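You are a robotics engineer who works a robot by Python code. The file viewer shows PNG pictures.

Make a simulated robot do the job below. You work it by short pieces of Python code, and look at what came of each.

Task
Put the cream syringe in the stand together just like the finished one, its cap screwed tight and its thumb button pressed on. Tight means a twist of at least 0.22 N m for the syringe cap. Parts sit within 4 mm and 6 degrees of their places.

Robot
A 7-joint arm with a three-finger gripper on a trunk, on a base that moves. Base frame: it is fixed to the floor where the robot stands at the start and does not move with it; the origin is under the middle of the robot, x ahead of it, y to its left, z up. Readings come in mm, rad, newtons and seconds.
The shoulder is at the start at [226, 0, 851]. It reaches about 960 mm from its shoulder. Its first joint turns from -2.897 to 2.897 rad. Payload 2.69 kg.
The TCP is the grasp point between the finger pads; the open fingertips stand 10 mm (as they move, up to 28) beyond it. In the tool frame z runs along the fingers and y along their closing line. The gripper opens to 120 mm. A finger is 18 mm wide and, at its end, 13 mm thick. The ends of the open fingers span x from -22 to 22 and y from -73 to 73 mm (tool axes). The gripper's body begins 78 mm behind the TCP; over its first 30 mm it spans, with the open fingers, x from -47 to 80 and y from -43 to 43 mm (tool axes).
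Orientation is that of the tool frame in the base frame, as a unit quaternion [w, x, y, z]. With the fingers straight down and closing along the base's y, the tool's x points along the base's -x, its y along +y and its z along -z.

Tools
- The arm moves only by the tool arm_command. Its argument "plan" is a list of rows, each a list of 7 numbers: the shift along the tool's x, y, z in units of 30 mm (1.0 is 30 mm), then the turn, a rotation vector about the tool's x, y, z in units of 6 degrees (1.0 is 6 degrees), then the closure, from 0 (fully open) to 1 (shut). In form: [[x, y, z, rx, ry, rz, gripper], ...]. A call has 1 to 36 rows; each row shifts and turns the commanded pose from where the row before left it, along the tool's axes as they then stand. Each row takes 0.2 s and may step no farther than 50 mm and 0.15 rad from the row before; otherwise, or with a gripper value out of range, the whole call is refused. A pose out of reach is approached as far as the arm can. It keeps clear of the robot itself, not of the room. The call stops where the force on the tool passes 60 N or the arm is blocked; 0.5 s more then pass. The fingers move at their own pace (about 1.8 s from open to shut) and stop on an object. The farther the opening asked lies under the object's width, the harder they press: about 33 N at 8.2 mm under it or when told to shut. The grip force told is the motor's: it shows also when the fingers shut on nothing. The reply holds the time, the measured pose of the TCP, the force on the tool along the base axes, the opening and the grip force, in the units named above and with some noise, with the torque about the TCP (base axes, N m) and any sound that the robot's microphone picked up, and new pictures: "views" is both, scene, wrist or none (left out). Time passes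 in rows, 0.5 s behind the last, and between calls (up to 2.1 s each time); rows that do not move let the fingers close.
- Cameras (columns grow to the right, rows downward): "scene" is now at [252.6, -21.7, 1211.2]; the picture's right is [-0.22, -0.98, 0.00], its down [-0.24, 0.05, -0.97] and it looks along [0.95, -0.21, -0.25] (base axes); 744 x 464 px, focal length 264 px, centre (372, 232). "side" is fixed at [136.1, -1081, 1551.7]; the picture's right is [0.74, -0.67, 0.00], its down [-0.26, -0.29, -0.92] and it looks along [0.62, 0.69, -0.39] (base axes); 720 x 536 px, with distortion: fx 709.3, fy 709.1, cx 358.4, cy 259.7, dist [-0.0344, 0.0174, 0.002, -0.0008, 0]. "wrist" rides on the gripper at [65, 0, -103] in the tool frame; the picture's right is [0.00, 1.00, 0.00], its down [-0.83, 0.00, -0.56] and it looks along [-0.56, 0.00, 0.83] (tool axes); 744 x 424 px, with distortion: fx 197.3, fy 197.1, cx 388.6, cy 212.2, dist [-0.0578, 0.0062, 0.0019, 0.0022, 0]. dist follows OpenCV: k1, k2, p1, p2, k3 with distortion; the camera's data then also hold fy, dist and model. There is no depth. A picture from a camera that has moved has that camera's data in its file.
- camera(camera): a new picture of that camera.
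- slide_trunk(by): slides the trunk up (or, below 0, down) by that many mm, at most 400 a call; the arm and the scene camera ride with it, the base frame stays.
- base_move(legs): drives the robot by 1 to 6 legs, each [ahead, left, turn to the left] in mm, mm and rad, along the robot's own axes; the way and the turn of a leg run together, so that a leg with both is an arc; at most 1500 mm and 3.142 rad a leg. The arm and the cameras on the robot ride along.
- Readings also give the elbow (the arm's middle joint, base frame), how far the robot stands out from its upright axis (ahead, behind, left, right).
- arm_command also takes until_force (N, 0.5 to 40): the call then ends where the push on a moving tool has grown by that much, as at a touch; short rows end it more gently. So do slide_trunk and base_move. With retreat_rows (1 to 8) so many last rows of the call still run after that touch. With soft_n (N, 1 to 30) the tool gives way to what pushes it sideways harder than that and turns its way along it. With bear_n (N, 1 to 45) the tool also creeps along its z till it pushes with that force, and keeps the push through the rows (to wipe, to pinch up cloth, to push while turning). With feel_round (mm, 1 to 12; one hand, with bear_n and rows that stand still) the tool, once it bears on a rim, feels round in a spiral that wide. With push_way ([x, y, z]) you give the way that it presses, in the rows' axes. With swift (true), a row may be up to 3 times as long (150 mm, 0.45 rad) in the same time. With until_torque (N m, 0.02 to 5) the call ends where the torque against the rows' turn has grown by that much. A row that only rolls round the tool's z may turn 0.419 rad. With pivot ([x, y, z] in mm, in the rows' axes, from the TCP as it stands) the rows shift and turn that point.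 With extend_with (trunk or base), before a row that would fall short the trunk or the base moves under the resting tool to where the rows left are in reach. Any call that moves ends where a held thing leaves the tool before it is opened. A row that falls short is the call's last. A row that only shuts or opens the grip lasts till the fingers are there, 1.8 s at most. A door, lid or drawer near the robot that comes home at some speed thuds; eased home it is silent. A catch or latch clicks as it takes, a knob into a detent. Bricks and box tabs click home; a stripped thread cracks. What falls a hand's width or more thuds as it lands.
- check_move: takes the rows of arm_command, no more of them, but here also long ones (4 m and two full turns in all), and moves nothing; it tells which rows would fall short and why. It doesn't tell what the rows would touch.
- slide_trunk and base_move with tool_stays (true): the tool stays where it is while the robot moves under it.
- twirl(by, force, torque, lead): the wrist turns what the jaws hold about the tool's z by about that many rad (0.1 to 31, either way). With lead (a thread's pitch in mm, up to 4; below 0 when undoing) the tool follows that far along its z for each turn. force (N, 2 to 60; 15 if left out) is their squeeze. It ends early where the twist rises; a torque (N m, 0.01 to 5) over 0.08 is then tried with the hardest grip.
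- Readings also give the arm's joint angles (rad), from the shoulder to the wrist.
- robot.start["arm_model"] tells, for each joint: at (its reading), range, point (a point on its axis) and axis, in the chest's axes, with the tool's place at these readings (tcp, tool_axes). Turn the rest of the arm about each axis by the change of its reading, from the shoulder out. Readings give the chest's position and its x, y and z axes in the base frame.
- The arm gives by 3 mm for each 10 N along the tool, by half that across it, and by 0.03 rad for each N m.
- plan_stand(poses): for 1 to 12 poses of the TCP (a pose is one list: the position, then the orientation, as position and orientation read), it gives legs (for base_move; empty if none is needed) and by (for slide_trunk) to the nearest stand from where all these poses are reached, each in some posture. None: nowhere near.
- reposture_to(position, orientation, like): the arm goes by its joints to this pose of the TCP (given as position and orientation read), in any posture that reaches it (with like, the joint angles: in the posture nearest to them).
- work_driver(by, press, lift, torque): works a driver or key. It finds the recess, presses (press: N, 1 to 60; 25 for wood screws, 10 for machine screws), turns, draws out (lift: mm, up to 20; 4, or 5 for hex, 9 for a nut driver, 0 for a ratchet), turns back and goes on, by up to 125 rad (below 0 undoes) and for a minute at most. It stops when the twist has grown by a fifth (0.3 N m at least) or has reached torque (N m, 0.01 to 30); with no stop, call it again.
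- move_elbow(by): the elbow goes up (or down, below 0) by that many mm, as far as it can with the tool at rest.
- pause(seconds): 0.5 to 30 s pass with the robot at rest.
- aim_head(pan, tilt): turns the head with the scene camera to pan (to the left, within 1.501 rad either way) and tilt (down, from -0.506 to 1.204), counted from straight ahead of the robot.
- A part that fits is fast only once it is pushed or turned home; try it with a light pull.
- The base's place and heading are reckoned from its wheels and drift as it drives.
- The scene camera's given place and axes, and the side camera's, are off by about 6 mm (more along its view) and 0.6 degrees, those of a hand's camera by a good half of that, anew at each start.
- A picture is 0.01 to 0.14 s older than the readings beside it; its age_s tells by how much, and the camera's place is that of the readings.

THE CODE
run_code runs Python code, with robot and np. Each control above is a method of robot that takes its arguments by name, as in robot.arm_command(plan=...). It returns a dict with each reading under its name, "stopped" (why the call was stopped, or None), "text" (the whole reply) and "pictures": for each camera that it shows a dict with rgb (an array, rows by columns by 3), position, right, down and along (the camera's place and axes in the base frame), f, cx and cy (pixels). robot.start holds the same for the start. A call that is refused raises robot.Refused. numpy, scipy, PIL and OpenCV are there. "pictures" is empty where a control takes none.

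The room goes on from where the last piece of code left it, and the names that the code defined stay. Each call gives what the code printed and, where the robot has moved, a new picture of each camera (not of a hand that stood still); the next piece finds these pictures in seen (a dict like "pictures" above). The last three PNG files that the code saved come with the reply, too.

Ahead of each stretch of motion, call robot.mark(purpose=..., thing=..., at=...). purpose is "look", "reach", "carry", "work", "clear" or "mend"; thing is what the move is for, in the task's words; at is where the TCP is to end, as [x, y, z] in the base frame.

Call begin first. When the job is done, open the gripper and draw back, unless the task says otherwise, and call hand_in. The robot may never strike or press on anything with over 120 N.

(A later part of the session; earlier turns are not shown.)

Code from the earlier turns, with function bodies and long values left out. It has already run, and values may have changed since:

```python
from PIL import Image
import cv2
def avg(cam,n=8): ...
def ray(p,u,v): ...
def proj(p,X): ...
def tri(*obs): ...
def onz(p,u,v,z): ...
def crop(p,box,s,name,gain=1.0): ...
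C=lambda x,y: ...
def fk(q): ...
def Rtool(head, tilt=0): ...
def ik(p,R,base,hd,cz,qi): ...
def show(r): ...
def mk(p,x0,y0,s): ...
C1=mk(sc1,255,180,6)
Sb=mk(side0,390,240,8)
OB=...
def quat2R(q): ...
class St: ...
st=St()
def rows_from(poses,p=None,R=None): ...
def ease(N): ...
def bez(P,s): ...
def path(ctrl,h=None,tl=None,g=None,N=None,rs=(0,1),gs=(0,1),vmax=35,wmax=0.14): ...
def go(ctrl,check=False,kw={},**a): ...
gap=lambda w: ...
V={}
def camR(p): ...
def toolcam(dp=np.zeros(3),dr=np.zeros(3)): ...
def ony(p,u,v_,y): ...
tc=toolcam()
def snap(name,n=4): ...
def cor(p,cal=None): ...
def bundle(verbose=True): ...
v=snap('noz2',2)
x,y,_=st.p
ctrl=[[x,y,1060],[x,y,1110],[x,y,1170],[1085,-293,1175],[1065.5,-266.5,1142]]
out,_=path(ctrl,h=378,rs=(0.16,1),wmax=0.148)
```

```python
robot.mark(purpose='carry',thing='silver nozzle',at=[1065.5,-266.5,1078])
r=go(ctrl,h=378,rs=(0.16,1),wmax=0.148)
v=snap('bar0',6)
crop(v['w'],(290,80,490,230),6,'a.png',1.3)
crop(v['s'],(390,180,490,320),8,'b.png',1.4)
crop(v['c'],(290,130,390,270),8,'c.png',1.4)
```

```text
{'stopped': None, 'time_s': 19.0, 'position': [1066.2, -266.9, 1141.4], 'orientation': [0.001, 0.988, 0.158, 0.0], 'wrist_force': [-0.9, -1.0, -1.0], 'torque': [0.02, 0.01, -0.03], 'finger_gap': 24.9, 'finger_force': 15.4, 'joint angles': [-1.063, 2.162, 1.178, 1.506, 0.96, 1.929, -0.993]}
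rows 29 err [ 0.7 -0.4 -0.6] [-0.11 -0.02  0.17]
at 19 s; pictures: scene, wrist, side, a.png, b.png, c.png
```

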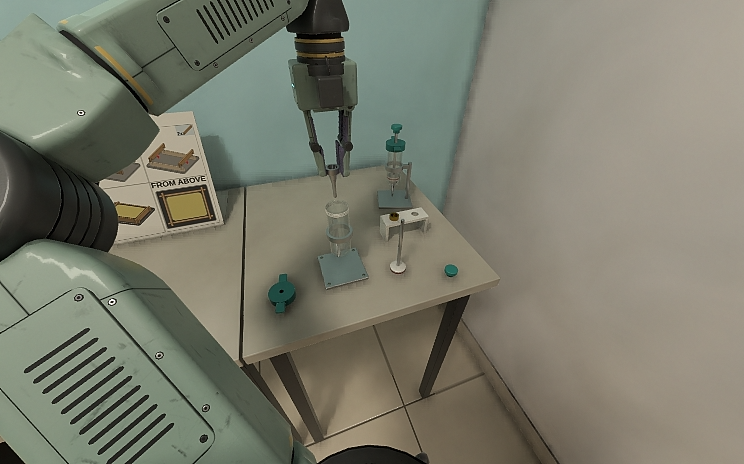

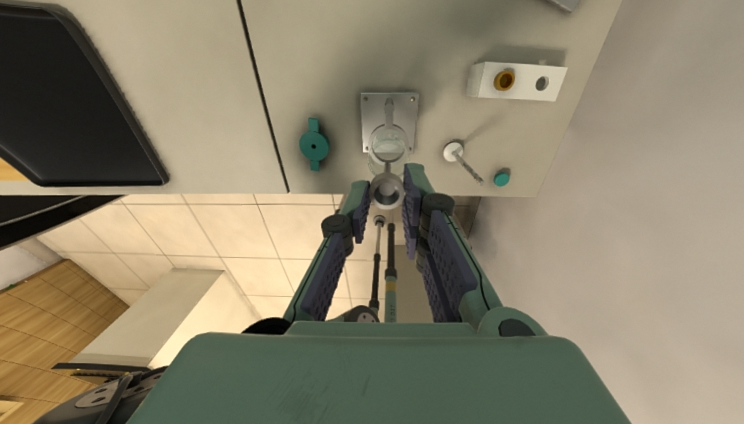

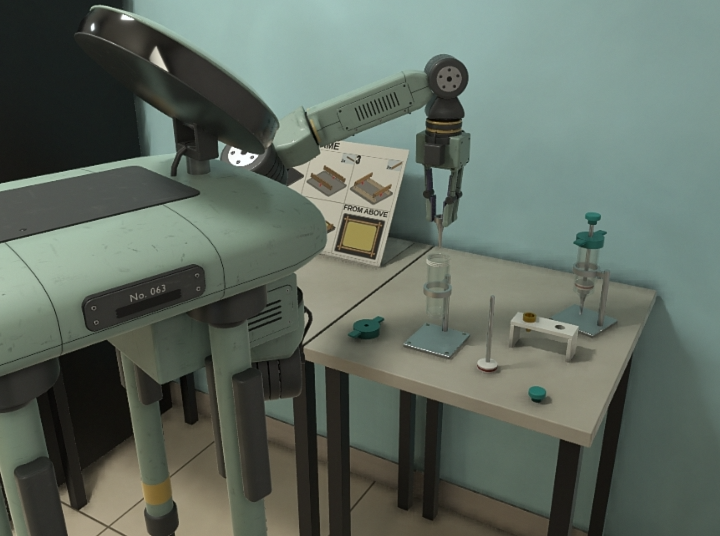

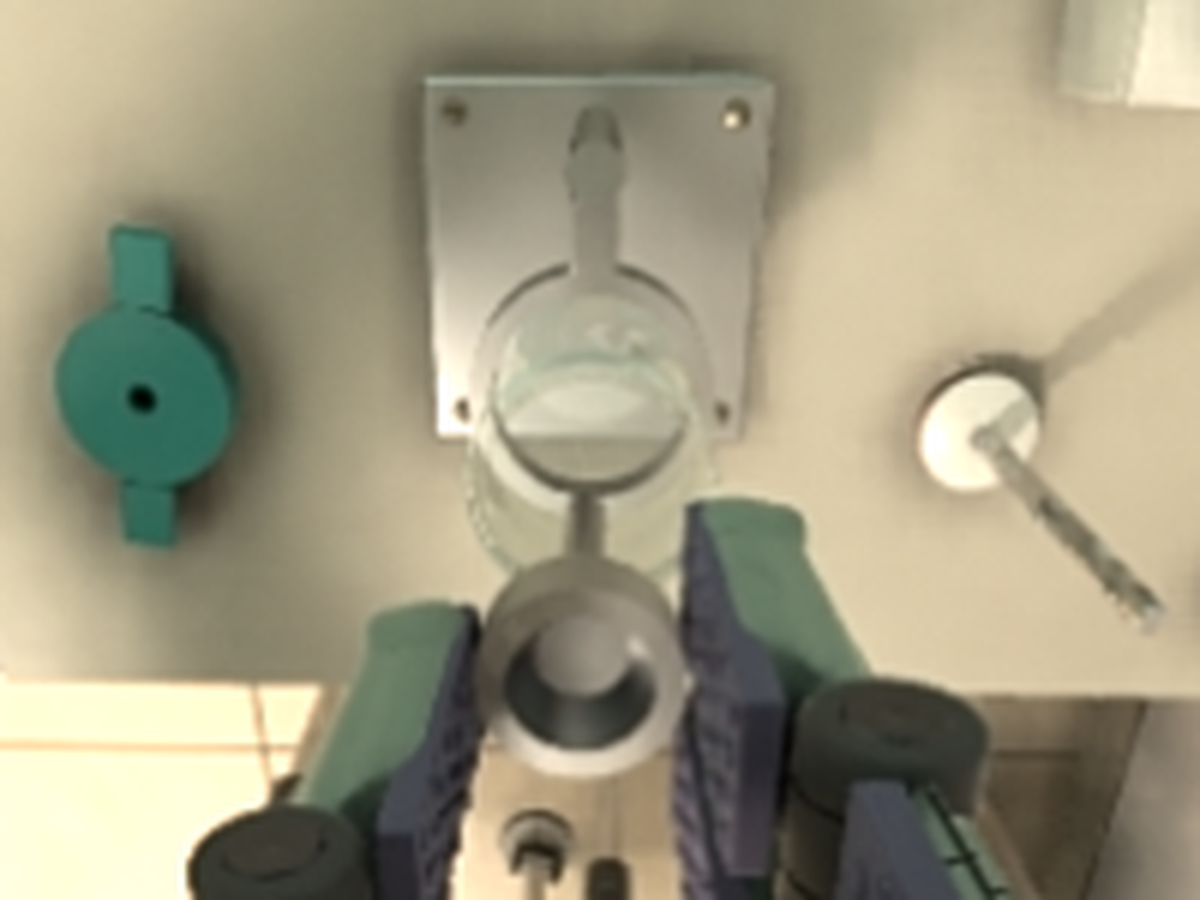

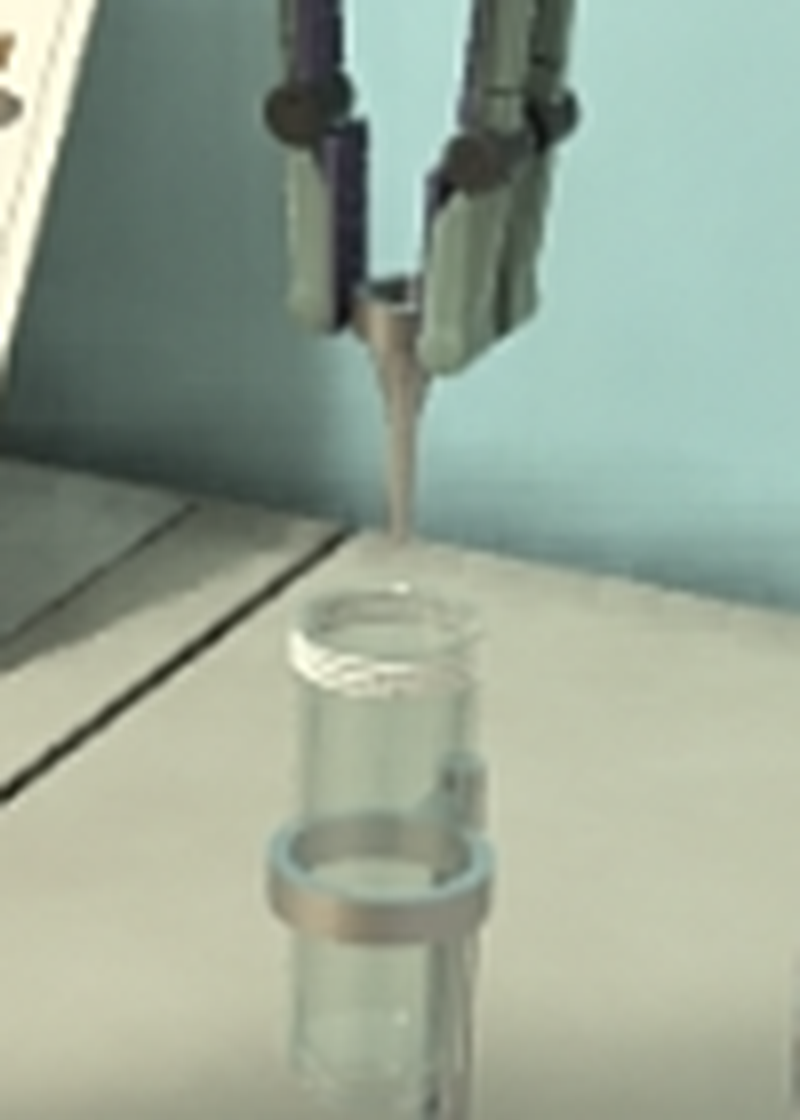

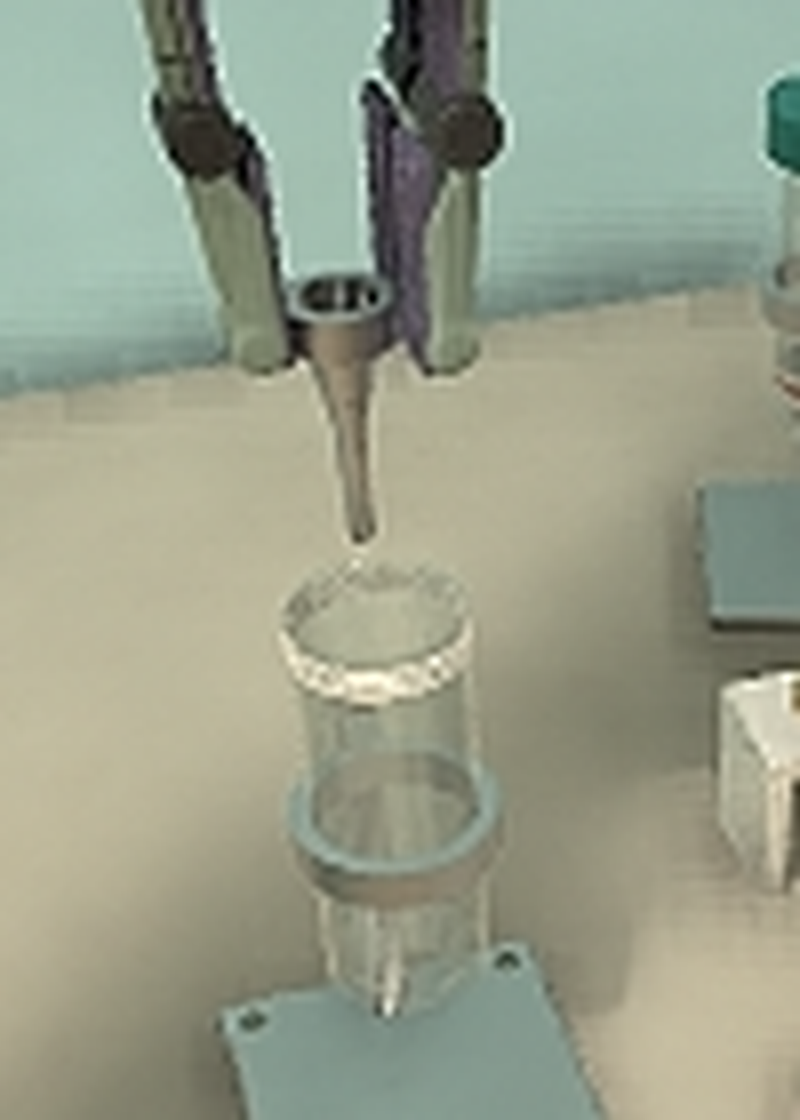

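```python
W3=mk(v['w'],290,80,6);S3=mk(v['s'],390,180,8);C3=mk(v['c'],290,130,8)
OB['cap'].append(W3(142,398));OB['piston'].append(W3(981,433));OB['rodtop'].append(W3(1153,617));OB['s3']+= [W3(736,116),C3(507,961)]
OB['s4']=[W3(454,112),Sb(302,676),C1(400,467),C3(252,1021)]
OB['ring']+=[W3(592,391),C3(396,812)]
OB['nzc']=[W3(580,687),S3(393,293),C3(340,296)];OB['nzt']=[W3(588,503),S3(398,540),C3(362,537)]
Wn=mk(V['noz1']['w'],290,130,6);OB['silver'].append(Wn(596,396))
Wn=mk(V['noz2']['w'],290,130,6);OB['gold'].append(Wn(1082,390))
PX=bundle()
def circ(c,rad,n=90):
    a=np.linspace(0,2*np.pi,n);return np.array(c,float)+rad*np.stack([np.cos(a),np.sin(a),0*a],1)
def over(p,box,s,name,curves,gain=1.3):
    im=Image.fromarray(np.clip(np.asarray(p['rgb'])*gain,0,255).astype(np.uint8)).crop(box)
    im=np.array(im.resize((im.width*s,im.height*s),Image.LANCZOS))
    cols=[(255,0,0),(0,0,255),(255,0,255),(255,160,0),(0,200,0)]
    for i,cv in enumerate(curves):
        uv=(proj(cor(p),cv)+.5-np.array(box[:2]))*s
        for u in uv: cv2.circle(im,(int(u[0]),int(u[1])),1,cols[i%5],-1)
    Image.fromarray(im).save(name)
B=PX['ring'];cs=[circ(B,27),circ(B,21.5),circ([B[0],B[1],1046],21.5)]
over(v['w'],(350,110,430,190),12,'a.png',cs,1.1);over(v['s'],(410,235,470,325),11,'b.png',cs);over(v['c'],(310,185,370,265),12,'c.png',cs)
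```

```text
{'w': array([ 1.26, -2.87, -2.12,  0.05,  0.13, -0.19]), 'c': array([-2.39, -2.68,  5.48, -0.57,  0.35, -0.27]), 's': array([ 0.82, -1.43, -5.57, -0.03, -0.21,  0.59])} [10.  27.3 47.9  1.7] rms 1.05
wrist cam in tool [  68.4    1.  -103.5]
button [1046.6 -517.9  876.3] [0.3, 0.1, 0.2]
rodtop [1064.7 -397.4 1009.1] [0.2, 1.1, 0.1, 0.8]
piston [1064.8 -397.4  871.8] [0.4, 0.2, 0.4, 0.2, 0.4]
gold [1188.8 -396.   926.5] [0.6, 0.2, 0.2, 0.3, 0.2]
silver [1207.8 -453.6  925.4] [0.3, 0.4, 0.1, 0.9, 0.8]
cap [ 993.5 -143.3  877.1] [0.2, 0.0, 0.2, 0.2]
s1 [1017.2 -240.4  868.3] [0.5, 0.2, 0.2, 0.3]
s2 [1041.8 -316.9  867.8] [0.2, 0.1, 0.2, 0.0]
s3 [1123.1 -290.9  867.9] [0.4, 0.1, 0.1, 0.1, 0.1, 0.1]
ring [1064.5 -267.6  980.8] [0.4, 0.4, 0.2, 0.0, 0.3]
s4 [1098.9 -214.4  868.3] [0.3, 0.0, 0.1, 0.3]
nzc [1066.6 -265.6 1123.8] [0.1, 0.8, 0.6]
nzt [1067.6 -266.1 1062.5] [0.1, 0.4, 0.1]
at 19 s; pictures: a.png, b.png, c.png
```

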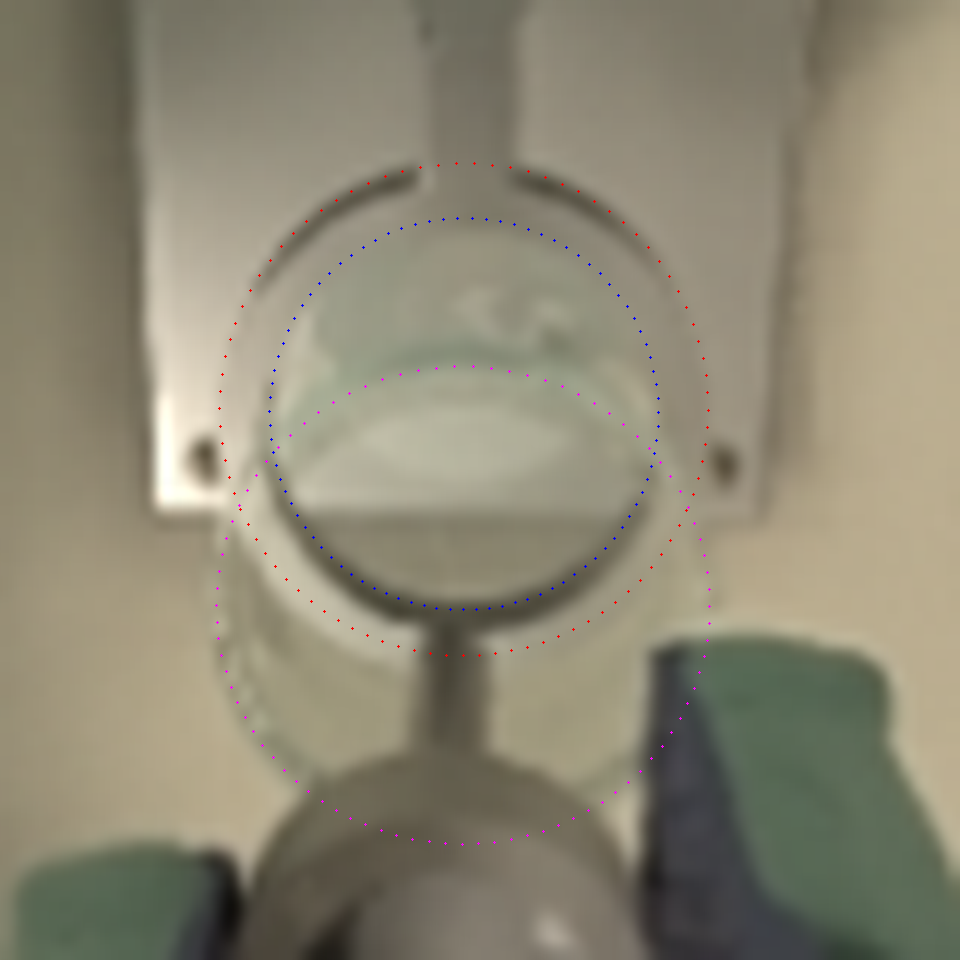

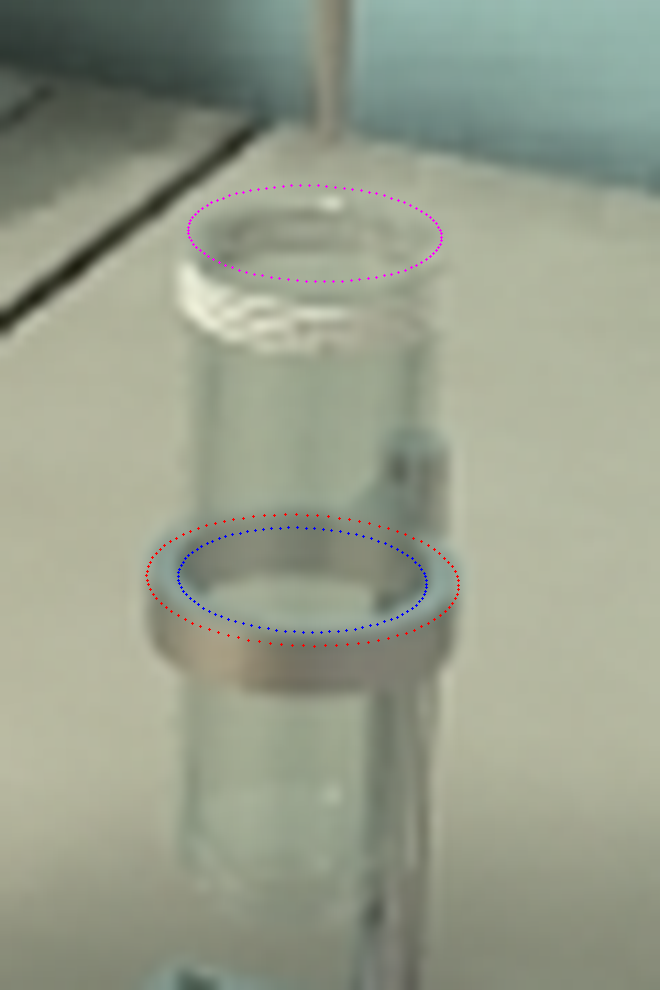

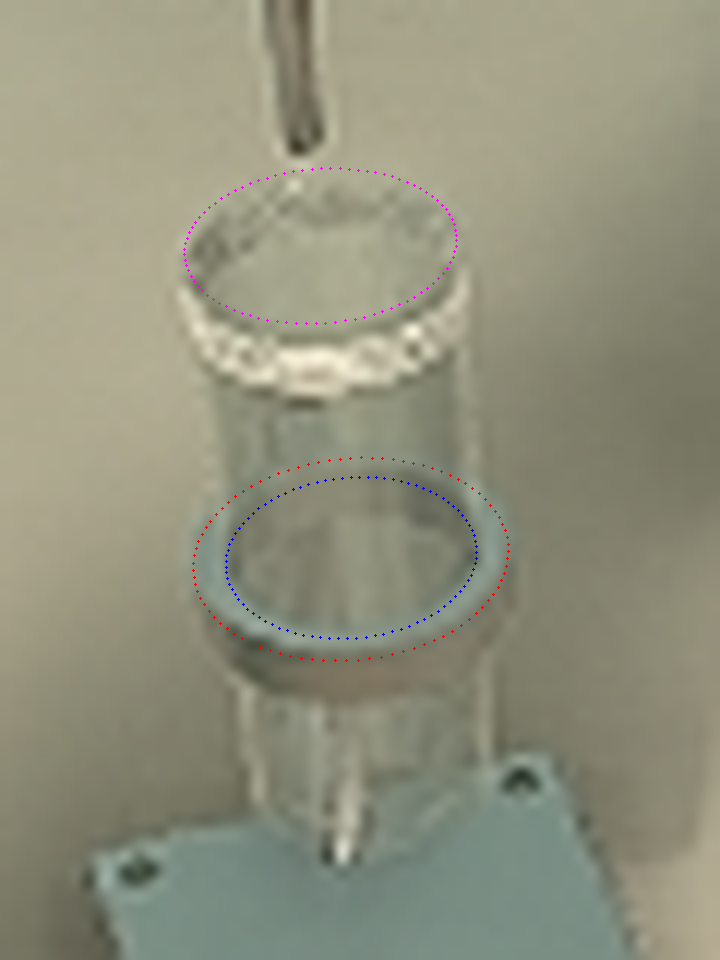

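```python
robot.mark(purpose='carry',thing='silver nozzle',at=[1063,-268.5,1075.5])
r=go([[1062.8,-268.5,1120],[1062.8,-268.5,1075.5]],vmax=18)
v=snap('bar1',6)
B=np.array([1063.8,-267.9,980.8]);cs=[circ(B,27),circ(B,21.5),circ([B[0],B[1],1044],21.5)]
over(v['w'],(340,125,440,225),10,'a.png',cs,1.1);over(v['s'],(410,225,470,325),10,'b.png',cs);over(v['c'],(310,180,370,265),12,'c.png',cs)
```

```text
{'stopped': None, 'time_s': 20.4, 'position': [1064.4, -269.2, 1075.2], 'orientation': [0.001, 0.988, 0.157, 0.0], 'wrist_force': [-0.3, 0.3, -0.1], 'torque': [0.01, 0.0, -0.01], 'finger_gap': 24.9, 'finger_force': 15.9, 'joint angles': [-1.11, 2.08, 1.225, 1.682, 1.007, 1.81, -1.045]}
rows 6 err [ 1.6 -0.7 -0.3] [-0.11 -0.02  0.06]
at 20 s; pictures: scene, wrist, side, a.png, b.png, c.png
```

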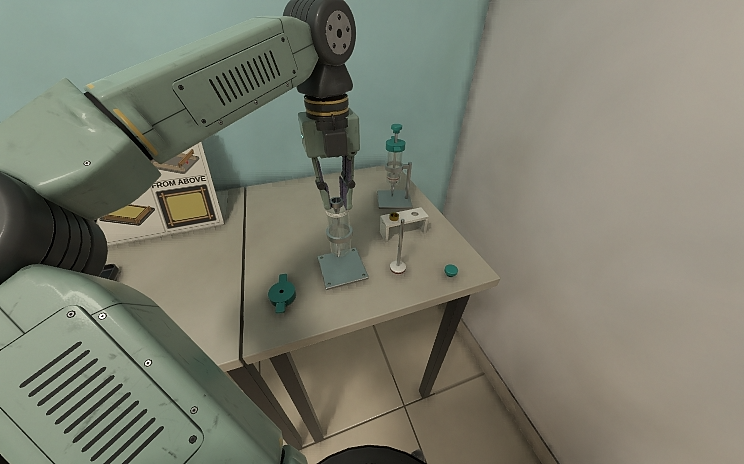

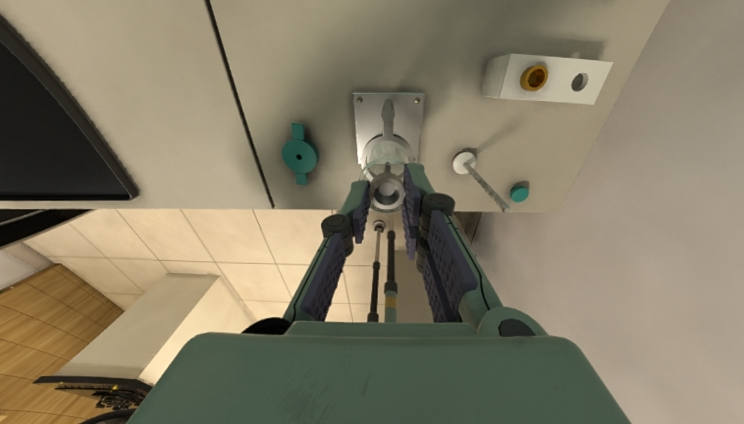

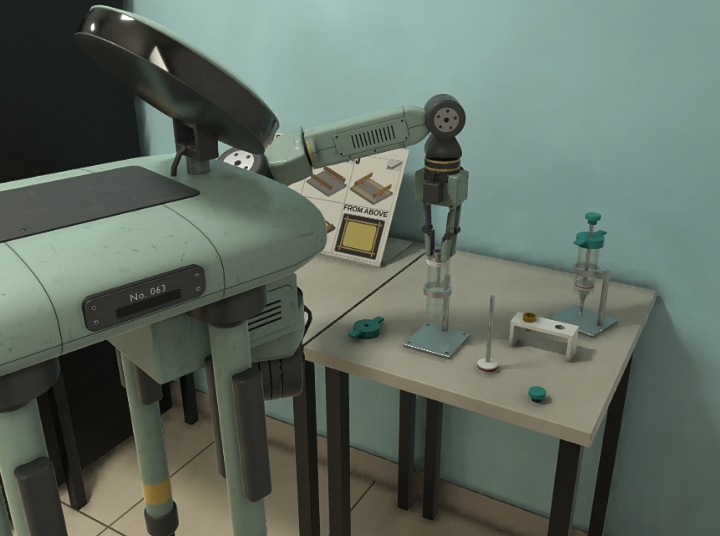

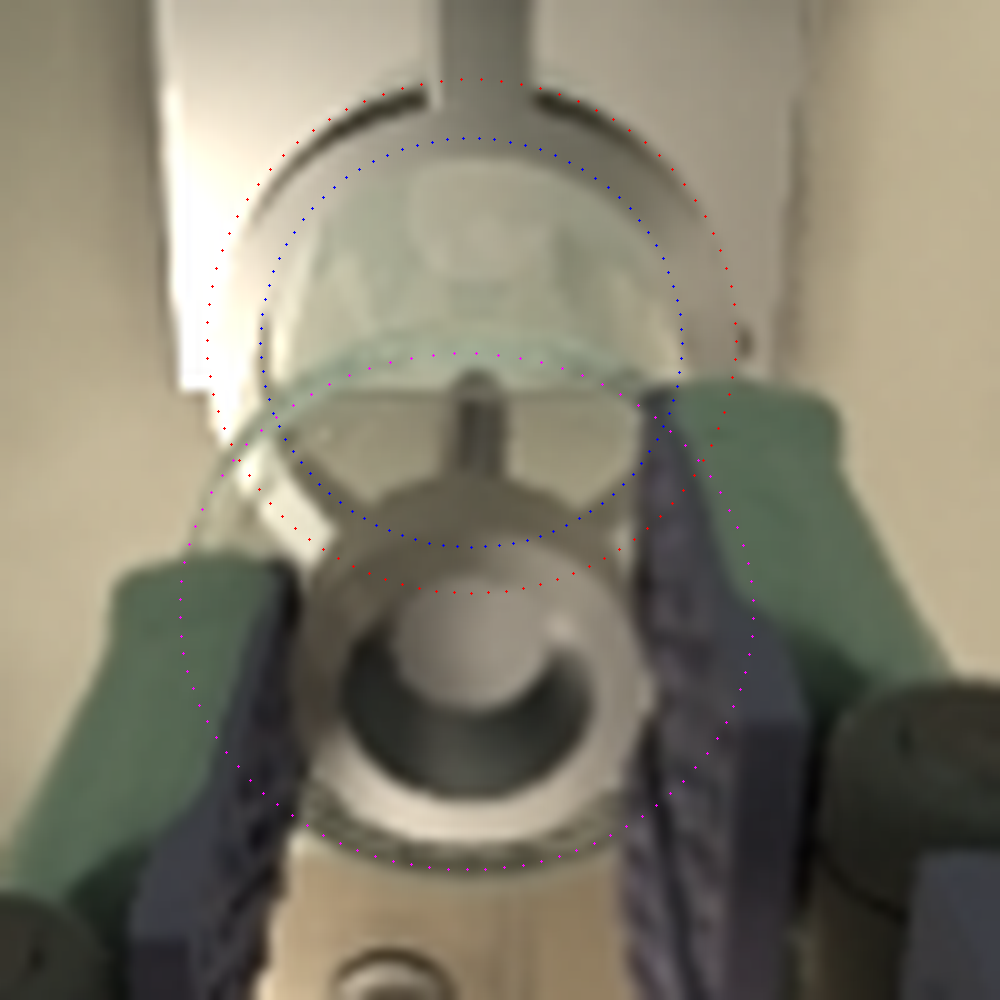

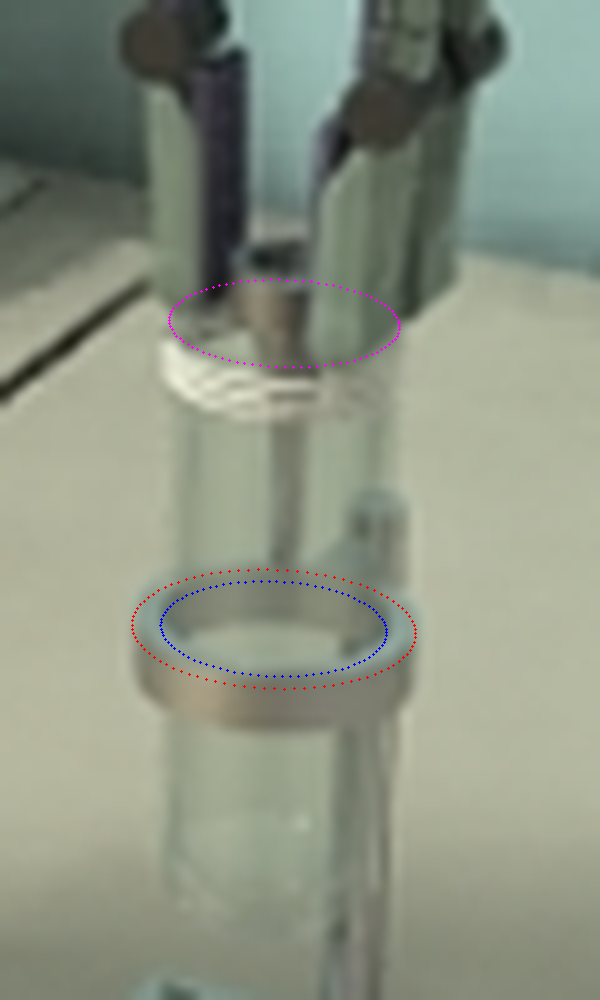

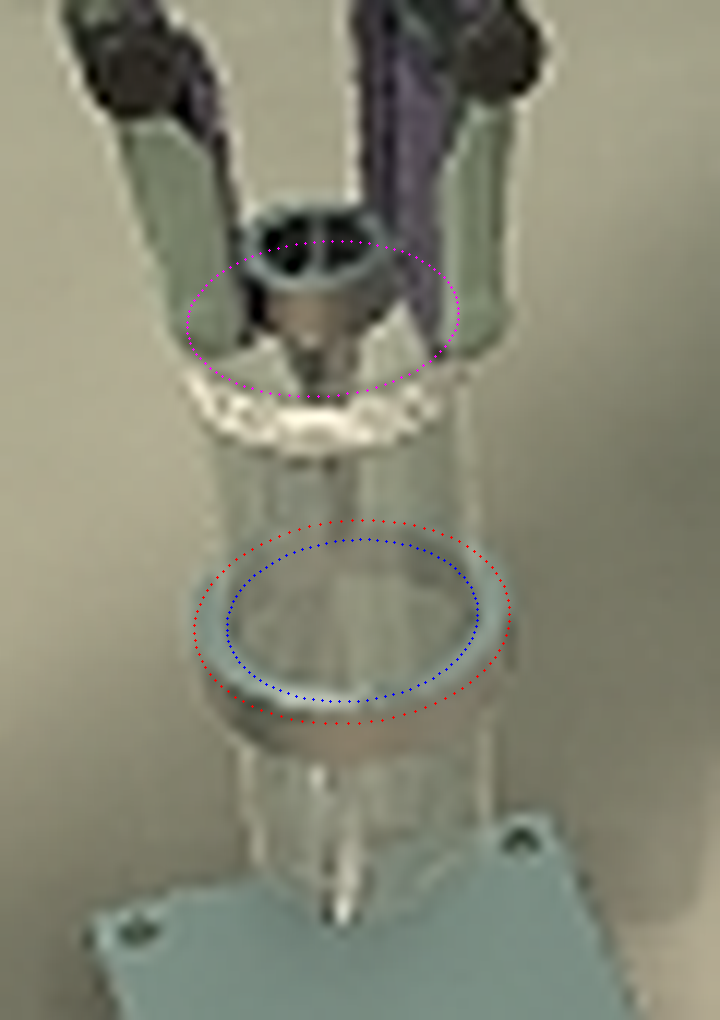

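```python
robot.mark(purpose='clear',thing='silver nozzle',at=[1063,-268.5,1075.5])
r=go([st.p],g=gap(34),N=1);print(r['text'])
v=snap('bar2',8)
over(v['w'],(340,125,440,225),10,'a.png',cs[2:],1.1);crop(v['s'],(400,200,630,380),6,'b.png',1.4);crop(v['w'],(440,135,540,225),10,'c.png',1.2)
```

```text
{'stopped': None, 'time_s': 21.2, 'position': [1064.5, -269.1, 1075.4], 'orientation': [0.001, 0.988, 0.157, 0.0], 'wrist_force': [-0.4, -0.4, 0.2], 'torque': [-0.02, 0.01, 0.03], 'finger_gap': 33.7, 'finger_force': 0.0, 'joint angles': [-1.11, 2.08, 1.225, 1.682, 1.007, 1.812, -1.045]}
rows 1 err [ 1.7 -0.6 -0.1] [-0.11 -0.02  0.06]
time_s: 21.2
position: [1064.5, -269.1, 1075.4]
orientation: [0.001, 0.988, 0.157, 0.0]
wrist_force: [-0.4, -0.4, 0.2]
mean force: [0.14, 0.08, -0.08]
torque: [-0.02, 0.01, 0.03]
finger_gap: 33.7
finger_force: 0.0
joint angles: [-1.11, 2.08, 1.225, 1.682, 1.007, 1.812, -1.045]
elbow: [787.3, -58.3, 1204.2]
joints allow a turn about the tool's z of: [4.014, -1.92]
trunk travel left (down, up): [-597.0, 16.0]
robot x, y, heading: [394.4, -320.7, 0.001]
stands out: [756.0, 306.0, 337.0, 306.0]
chest position: [522.5, -321.5, 1018.9]
chest axes: [[1.0, 0.001, 0.0], [-0.001, 1.0, 0.0], [0.0, 0.0, 1.0]]
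head pan, tilt: [-0.03, 0.7]
at 21 s; pictures: scene, wrist, side, a.png, b.png, c.png
```

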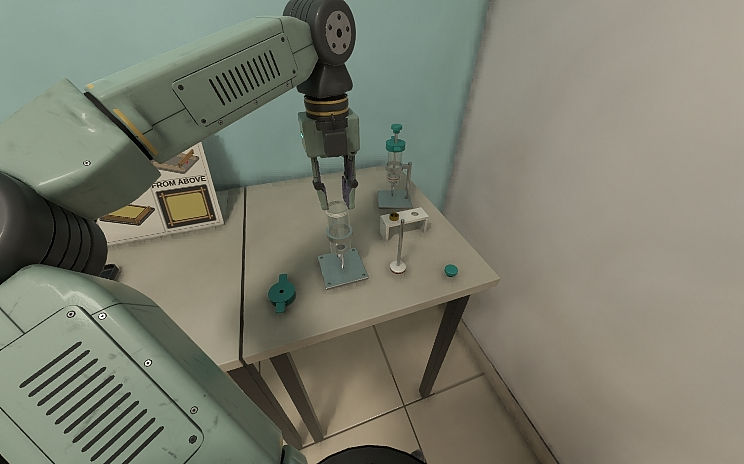

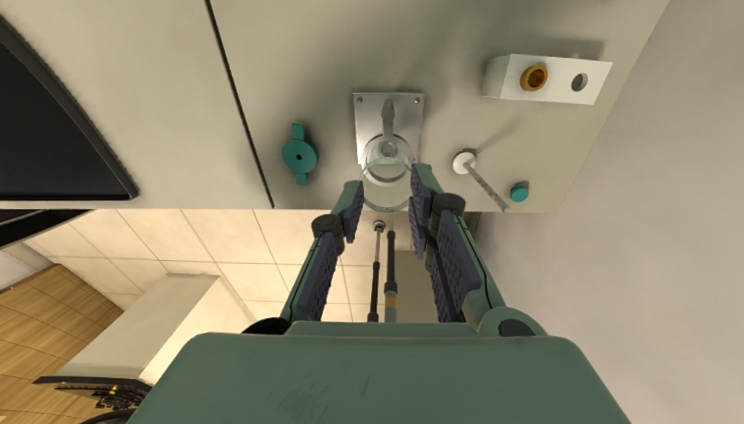

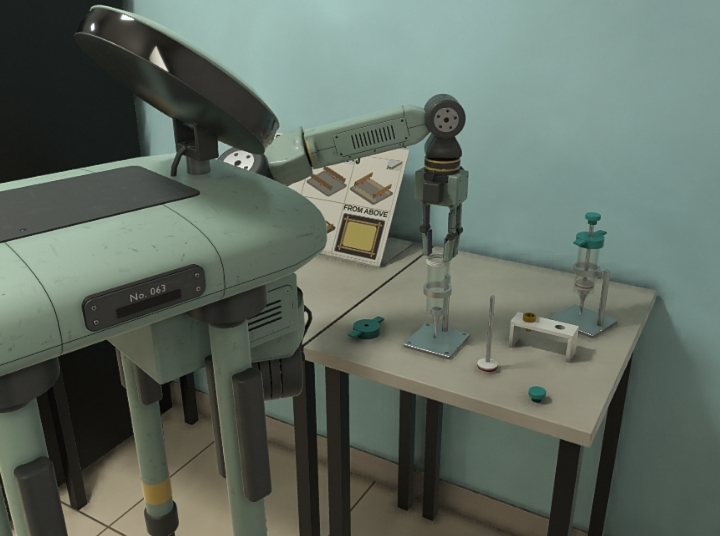

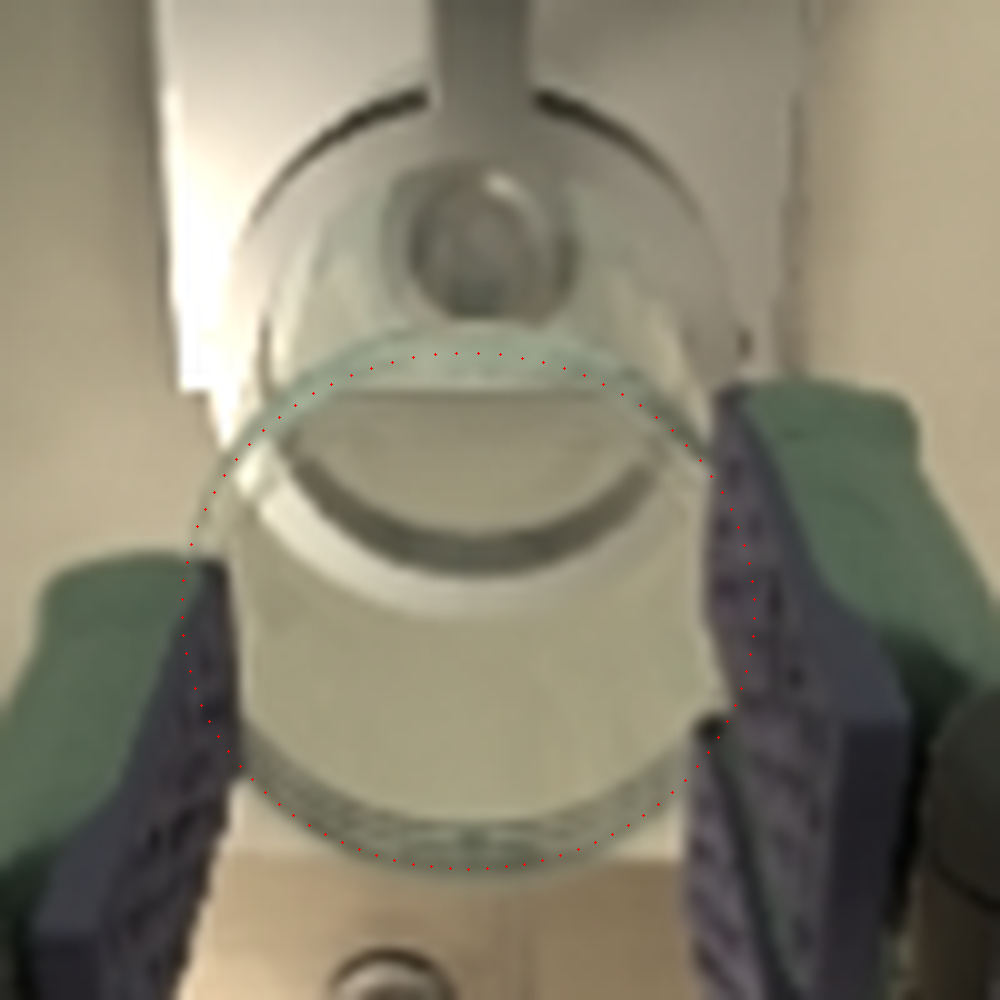

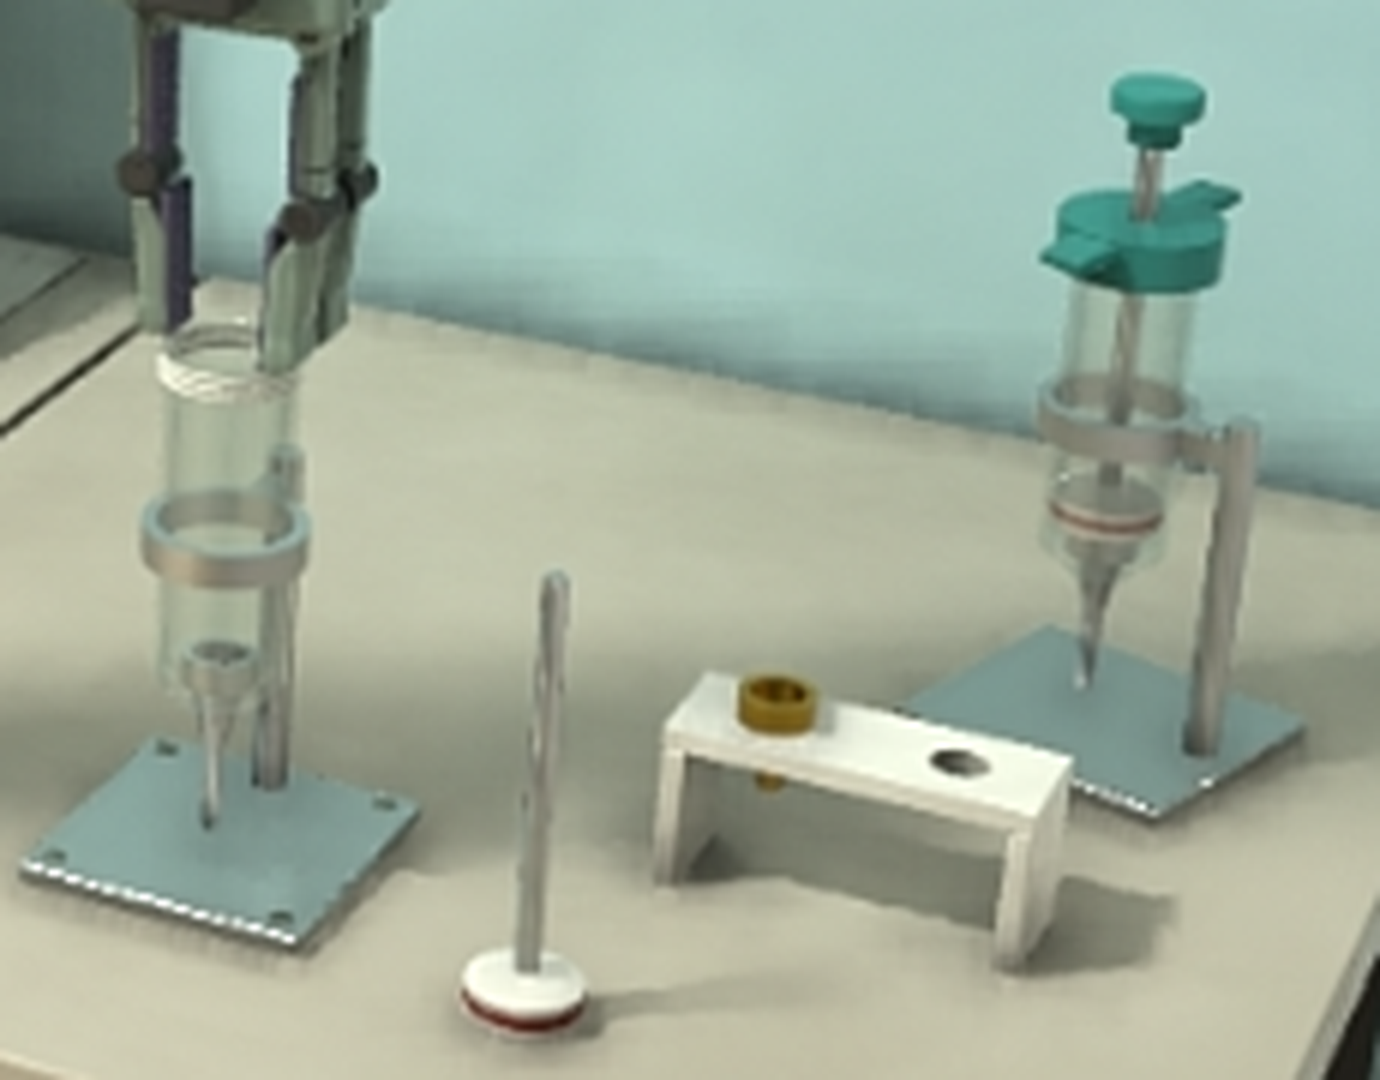

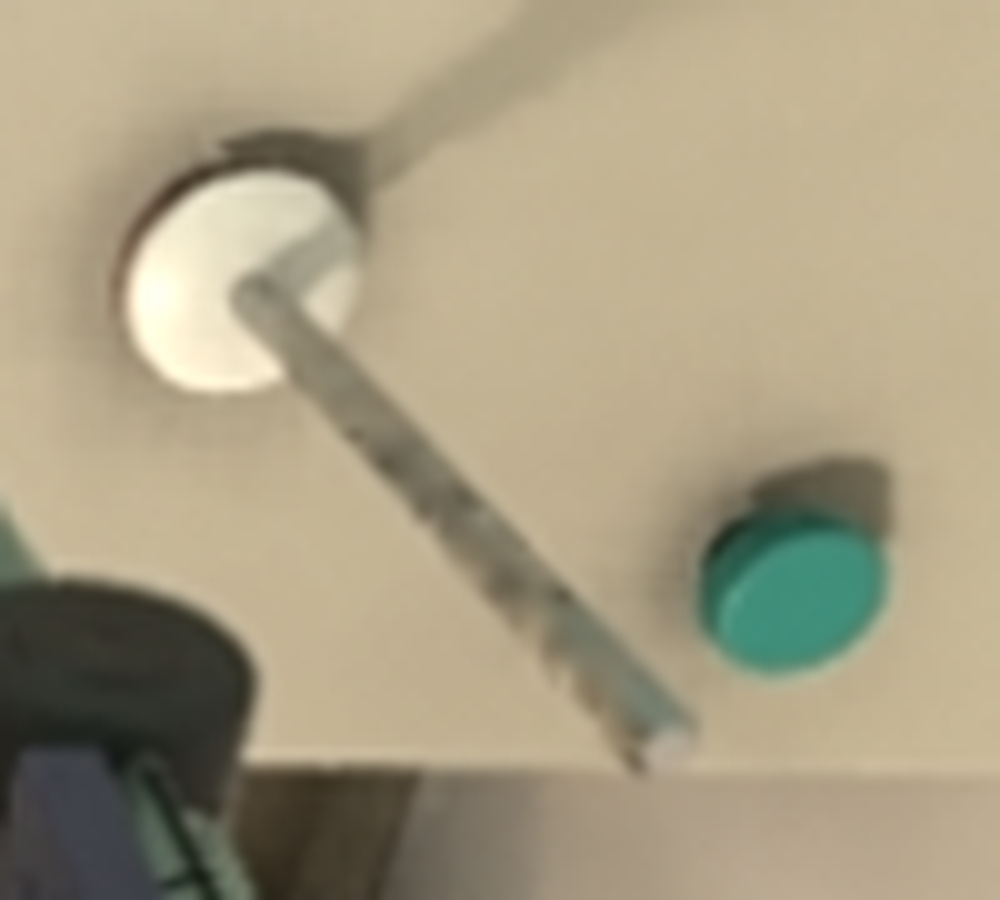

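```python
def onaxis(p,u,v_,xy):
    o,r=ray(cor(p),u,v_);s=(np.array(xy)-o[:2])@r[:2]/(r[:2]@r[:2]);return (o+s*r).round(1)
def tric(*obs): return tri(*[(cor(p),u,v_) for p,u,v_ in obs])
S4=mk(v['s'],400,200,6);W4=mk(v['w'],440,135,10)
OB['rodtop'].append(W4(668,749));OB['piston'].append(W4(250,290));OB['button'].append(W4(798,603))
PX=bundle(False)
print('collar top',onaxis(*S4(220,654),B[:2]),'tip',onaxis(*S4(209,824),B[:2]))
C4=mk(v['c'],0,0,1)
F=tric(S4(1158,88),C4(396.6,126));print(F);F=F[0]
for nm,xy in dict(tip=(1082,683),red=(1107,511),captop=(1144,216),butbot=(1153,143),ring=(1118,406)).items(): print(nm,onaxis(*S4(*xy),F[:2]))
print('red table',onaxis(*S4(524,998),PX['piston'][:2]))
Pz=PX['piston'];
over(v['w'],(440,135,540,225),10,'a.png',[circ([Pz[0],Pz[1],870],18),circ([Pz[0],Pz[1],1008],4,30),circ([Pz[0],Pz[1],950],4,30),circ(PX['button'],15)])
over(v['s'],(465,285,555,410),8,'b.png',[circ([Pz[0],Pz[1],870],18),circ([Pz[0],Pz[1],1008],4,30),circ([Pz[0],Pz[1],860],18),circ(PX['button'],15)])
over(v['w'],(340,125,440,225),10,'c.png',[circ([1064.2,-267.9,1043],19),circ([1064.2,-267.9,1043],22)],1.1)
```

```text
{'w': array([ 1.34, -2.9 , -2.39,  0.05,  0.1 , -0.21]), 'c': array([-2.2 , -2.8 ,  4.26, -0.56,  0.34, -0.36]), 's': array([ 1.32, -4.18, -5.51, -0.15, -0.23,  0.52])} [10.  27.5 48.   1.8] rms 1.1
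wrist cam in tool [  68.5    1.1 -103.7]
button [1046.1 -518.5  877.6] 
rodtop [1064.1 -397.4 1010. ] 
piston [1064.7 -397.7  872.4] 
gold [1188.6 -396.2  927. ] 
silver [1207.4 -453.7  926.1] 
cap [ 993.4 -143.1  876.7] 
s1 [1017.  -240.5  868.3] 
s2 [1041.7 -317.1  868. ] 
s3 [1123.1 -290.9  867.9] 
ring [1064.5 -267.6  980.9] 
s4 [1099.  -214.2  868.1] 
nzc [1066.8 -265.5 1124. ] 
nzt [1067.7 -266.  1062.6] 
collar top [1063.8 -267.9  935.7] tip [1062.8 -266.7  873.2]
(array([1360.4, -408.2, 1094.1]), [0.5, 0.5])
tip [1360.  -407.4  873.5]
red [1360.5 -408.5  940. ]
captop [1360.6 -408.6 1048.5]
butbot [1360.6 -408.6 1074.4]
ring [1360.2 -407.9  979.2]
red table [1064.2 -397.1  864.5]
at 21 s; pictures: a.png, b.png, c.png
```

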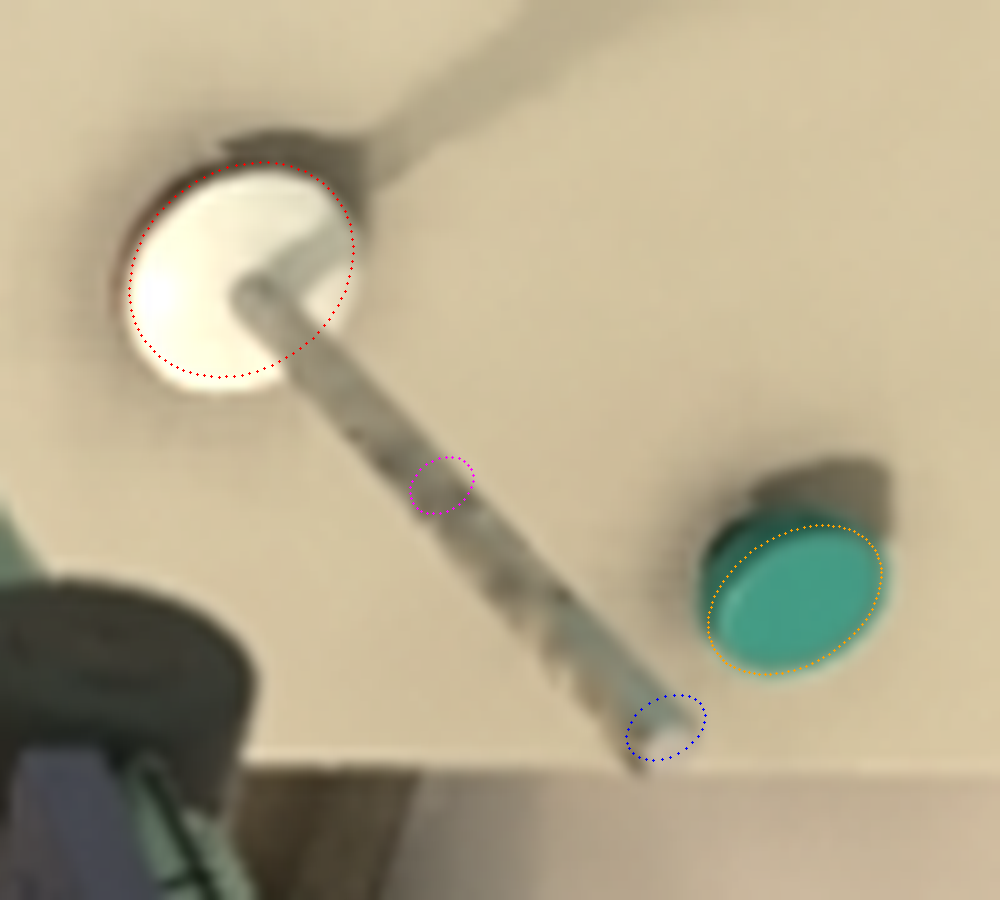

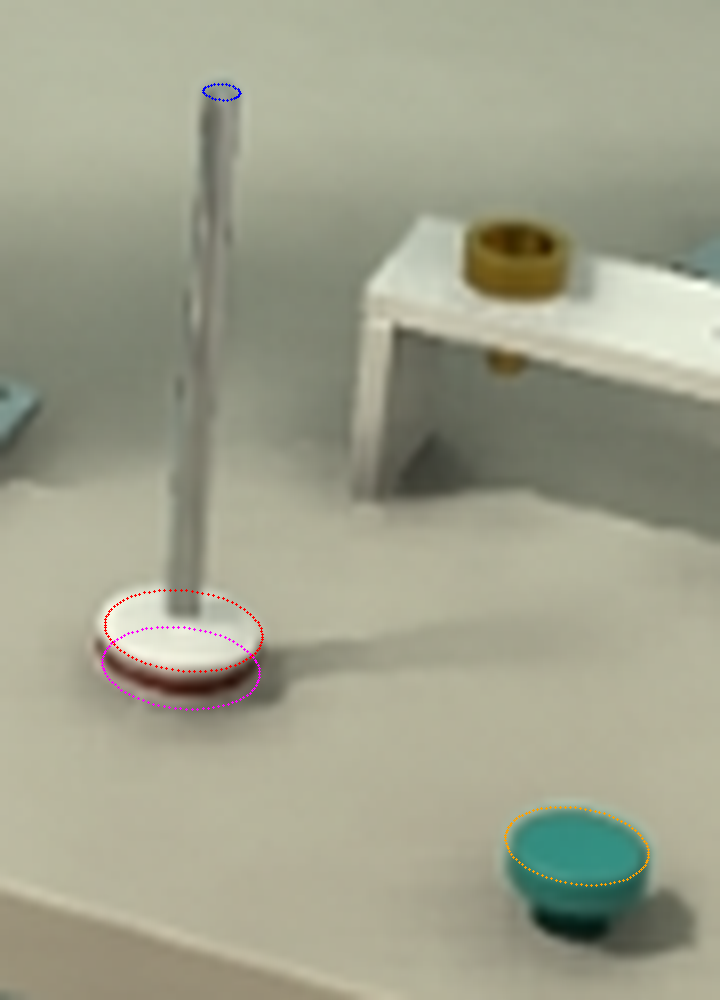

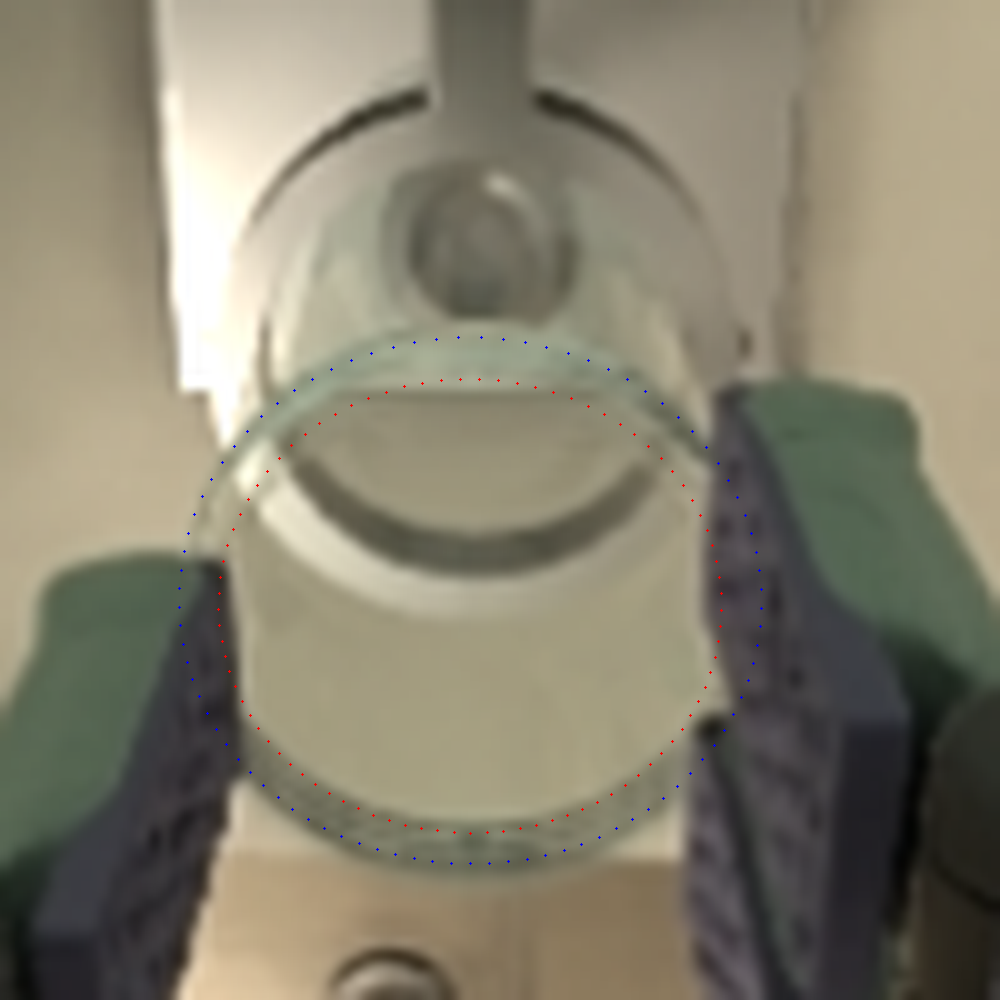

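```python
Rg=Rtool(378,45);G=np.array([1064.3,-397.4,995.5])-Rg@[0,0,15];print(G)
x,y,_=st.p
ctrl=[[x,y,1112],[G[0],G[1],1115],[G[0],G[1],1085],G]
out,_=path(ctrl,tl=45,g=gap(30),rs=(0.08,0.8),vmax=25);print(np.array([o[0] for o in out]).round())
ck=robot.check_move(plan=rows_from(out))['text'];print(ck)
if 'every row is in reach' in ck:
    robot.mark(purpose='reach',thing='plunger',at=[float(a) for a in G])
    r=go(ctrl,tl=45,g=gap(30),rs=(0.08,0.8),vmax=25)
    v=snap('pl0')
    crop(v['w'],(290,130,490,280),6,'a.png',1.2);crop(v['s'],(440,250,540,385),8,'b.png',1.4)
```

```text
[1054.21252232 -400.67762018 1006.10660172]
[[1063. -269. 1079.]
 [1062. -276. 1089.]
 [1061. -294. 1097.]
 [1060. -317. 1101.]
 [1058. -340. 1101.]
 [1057. -363. 1096.]
 [1055. -383. 1084.]
 [1055. -395. 1064.]
 [1054. -400. 1041.]
 [1054. -401. 1022.]
 [1054. -401. 1010.]
 [1054. -401. 1006.]]
every row is in reach
{'stopped': None, 'time_s': 23.9, 'position': [1055.2, -401.6, 1005.8], 'orientation': [-0.061, 0.912, 0.144, 0.379], 'wrist_force': [0.1, -0.3, -0.2], 'torque': [0.02, 0.02, -0.01], 'finger_gap': 30.9, 'finger_force': 0.1, 'joint angles': [-0.873, 1.991, 1.222, 2.358, 1.792, 1.721, -1.82]}
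rows 12 err [ 1.  -0.9 -0.3] [ 0.16 -0.11 -0.  ]
at 24 s; pictures: scene, wrist, side, a.png, b.png
```

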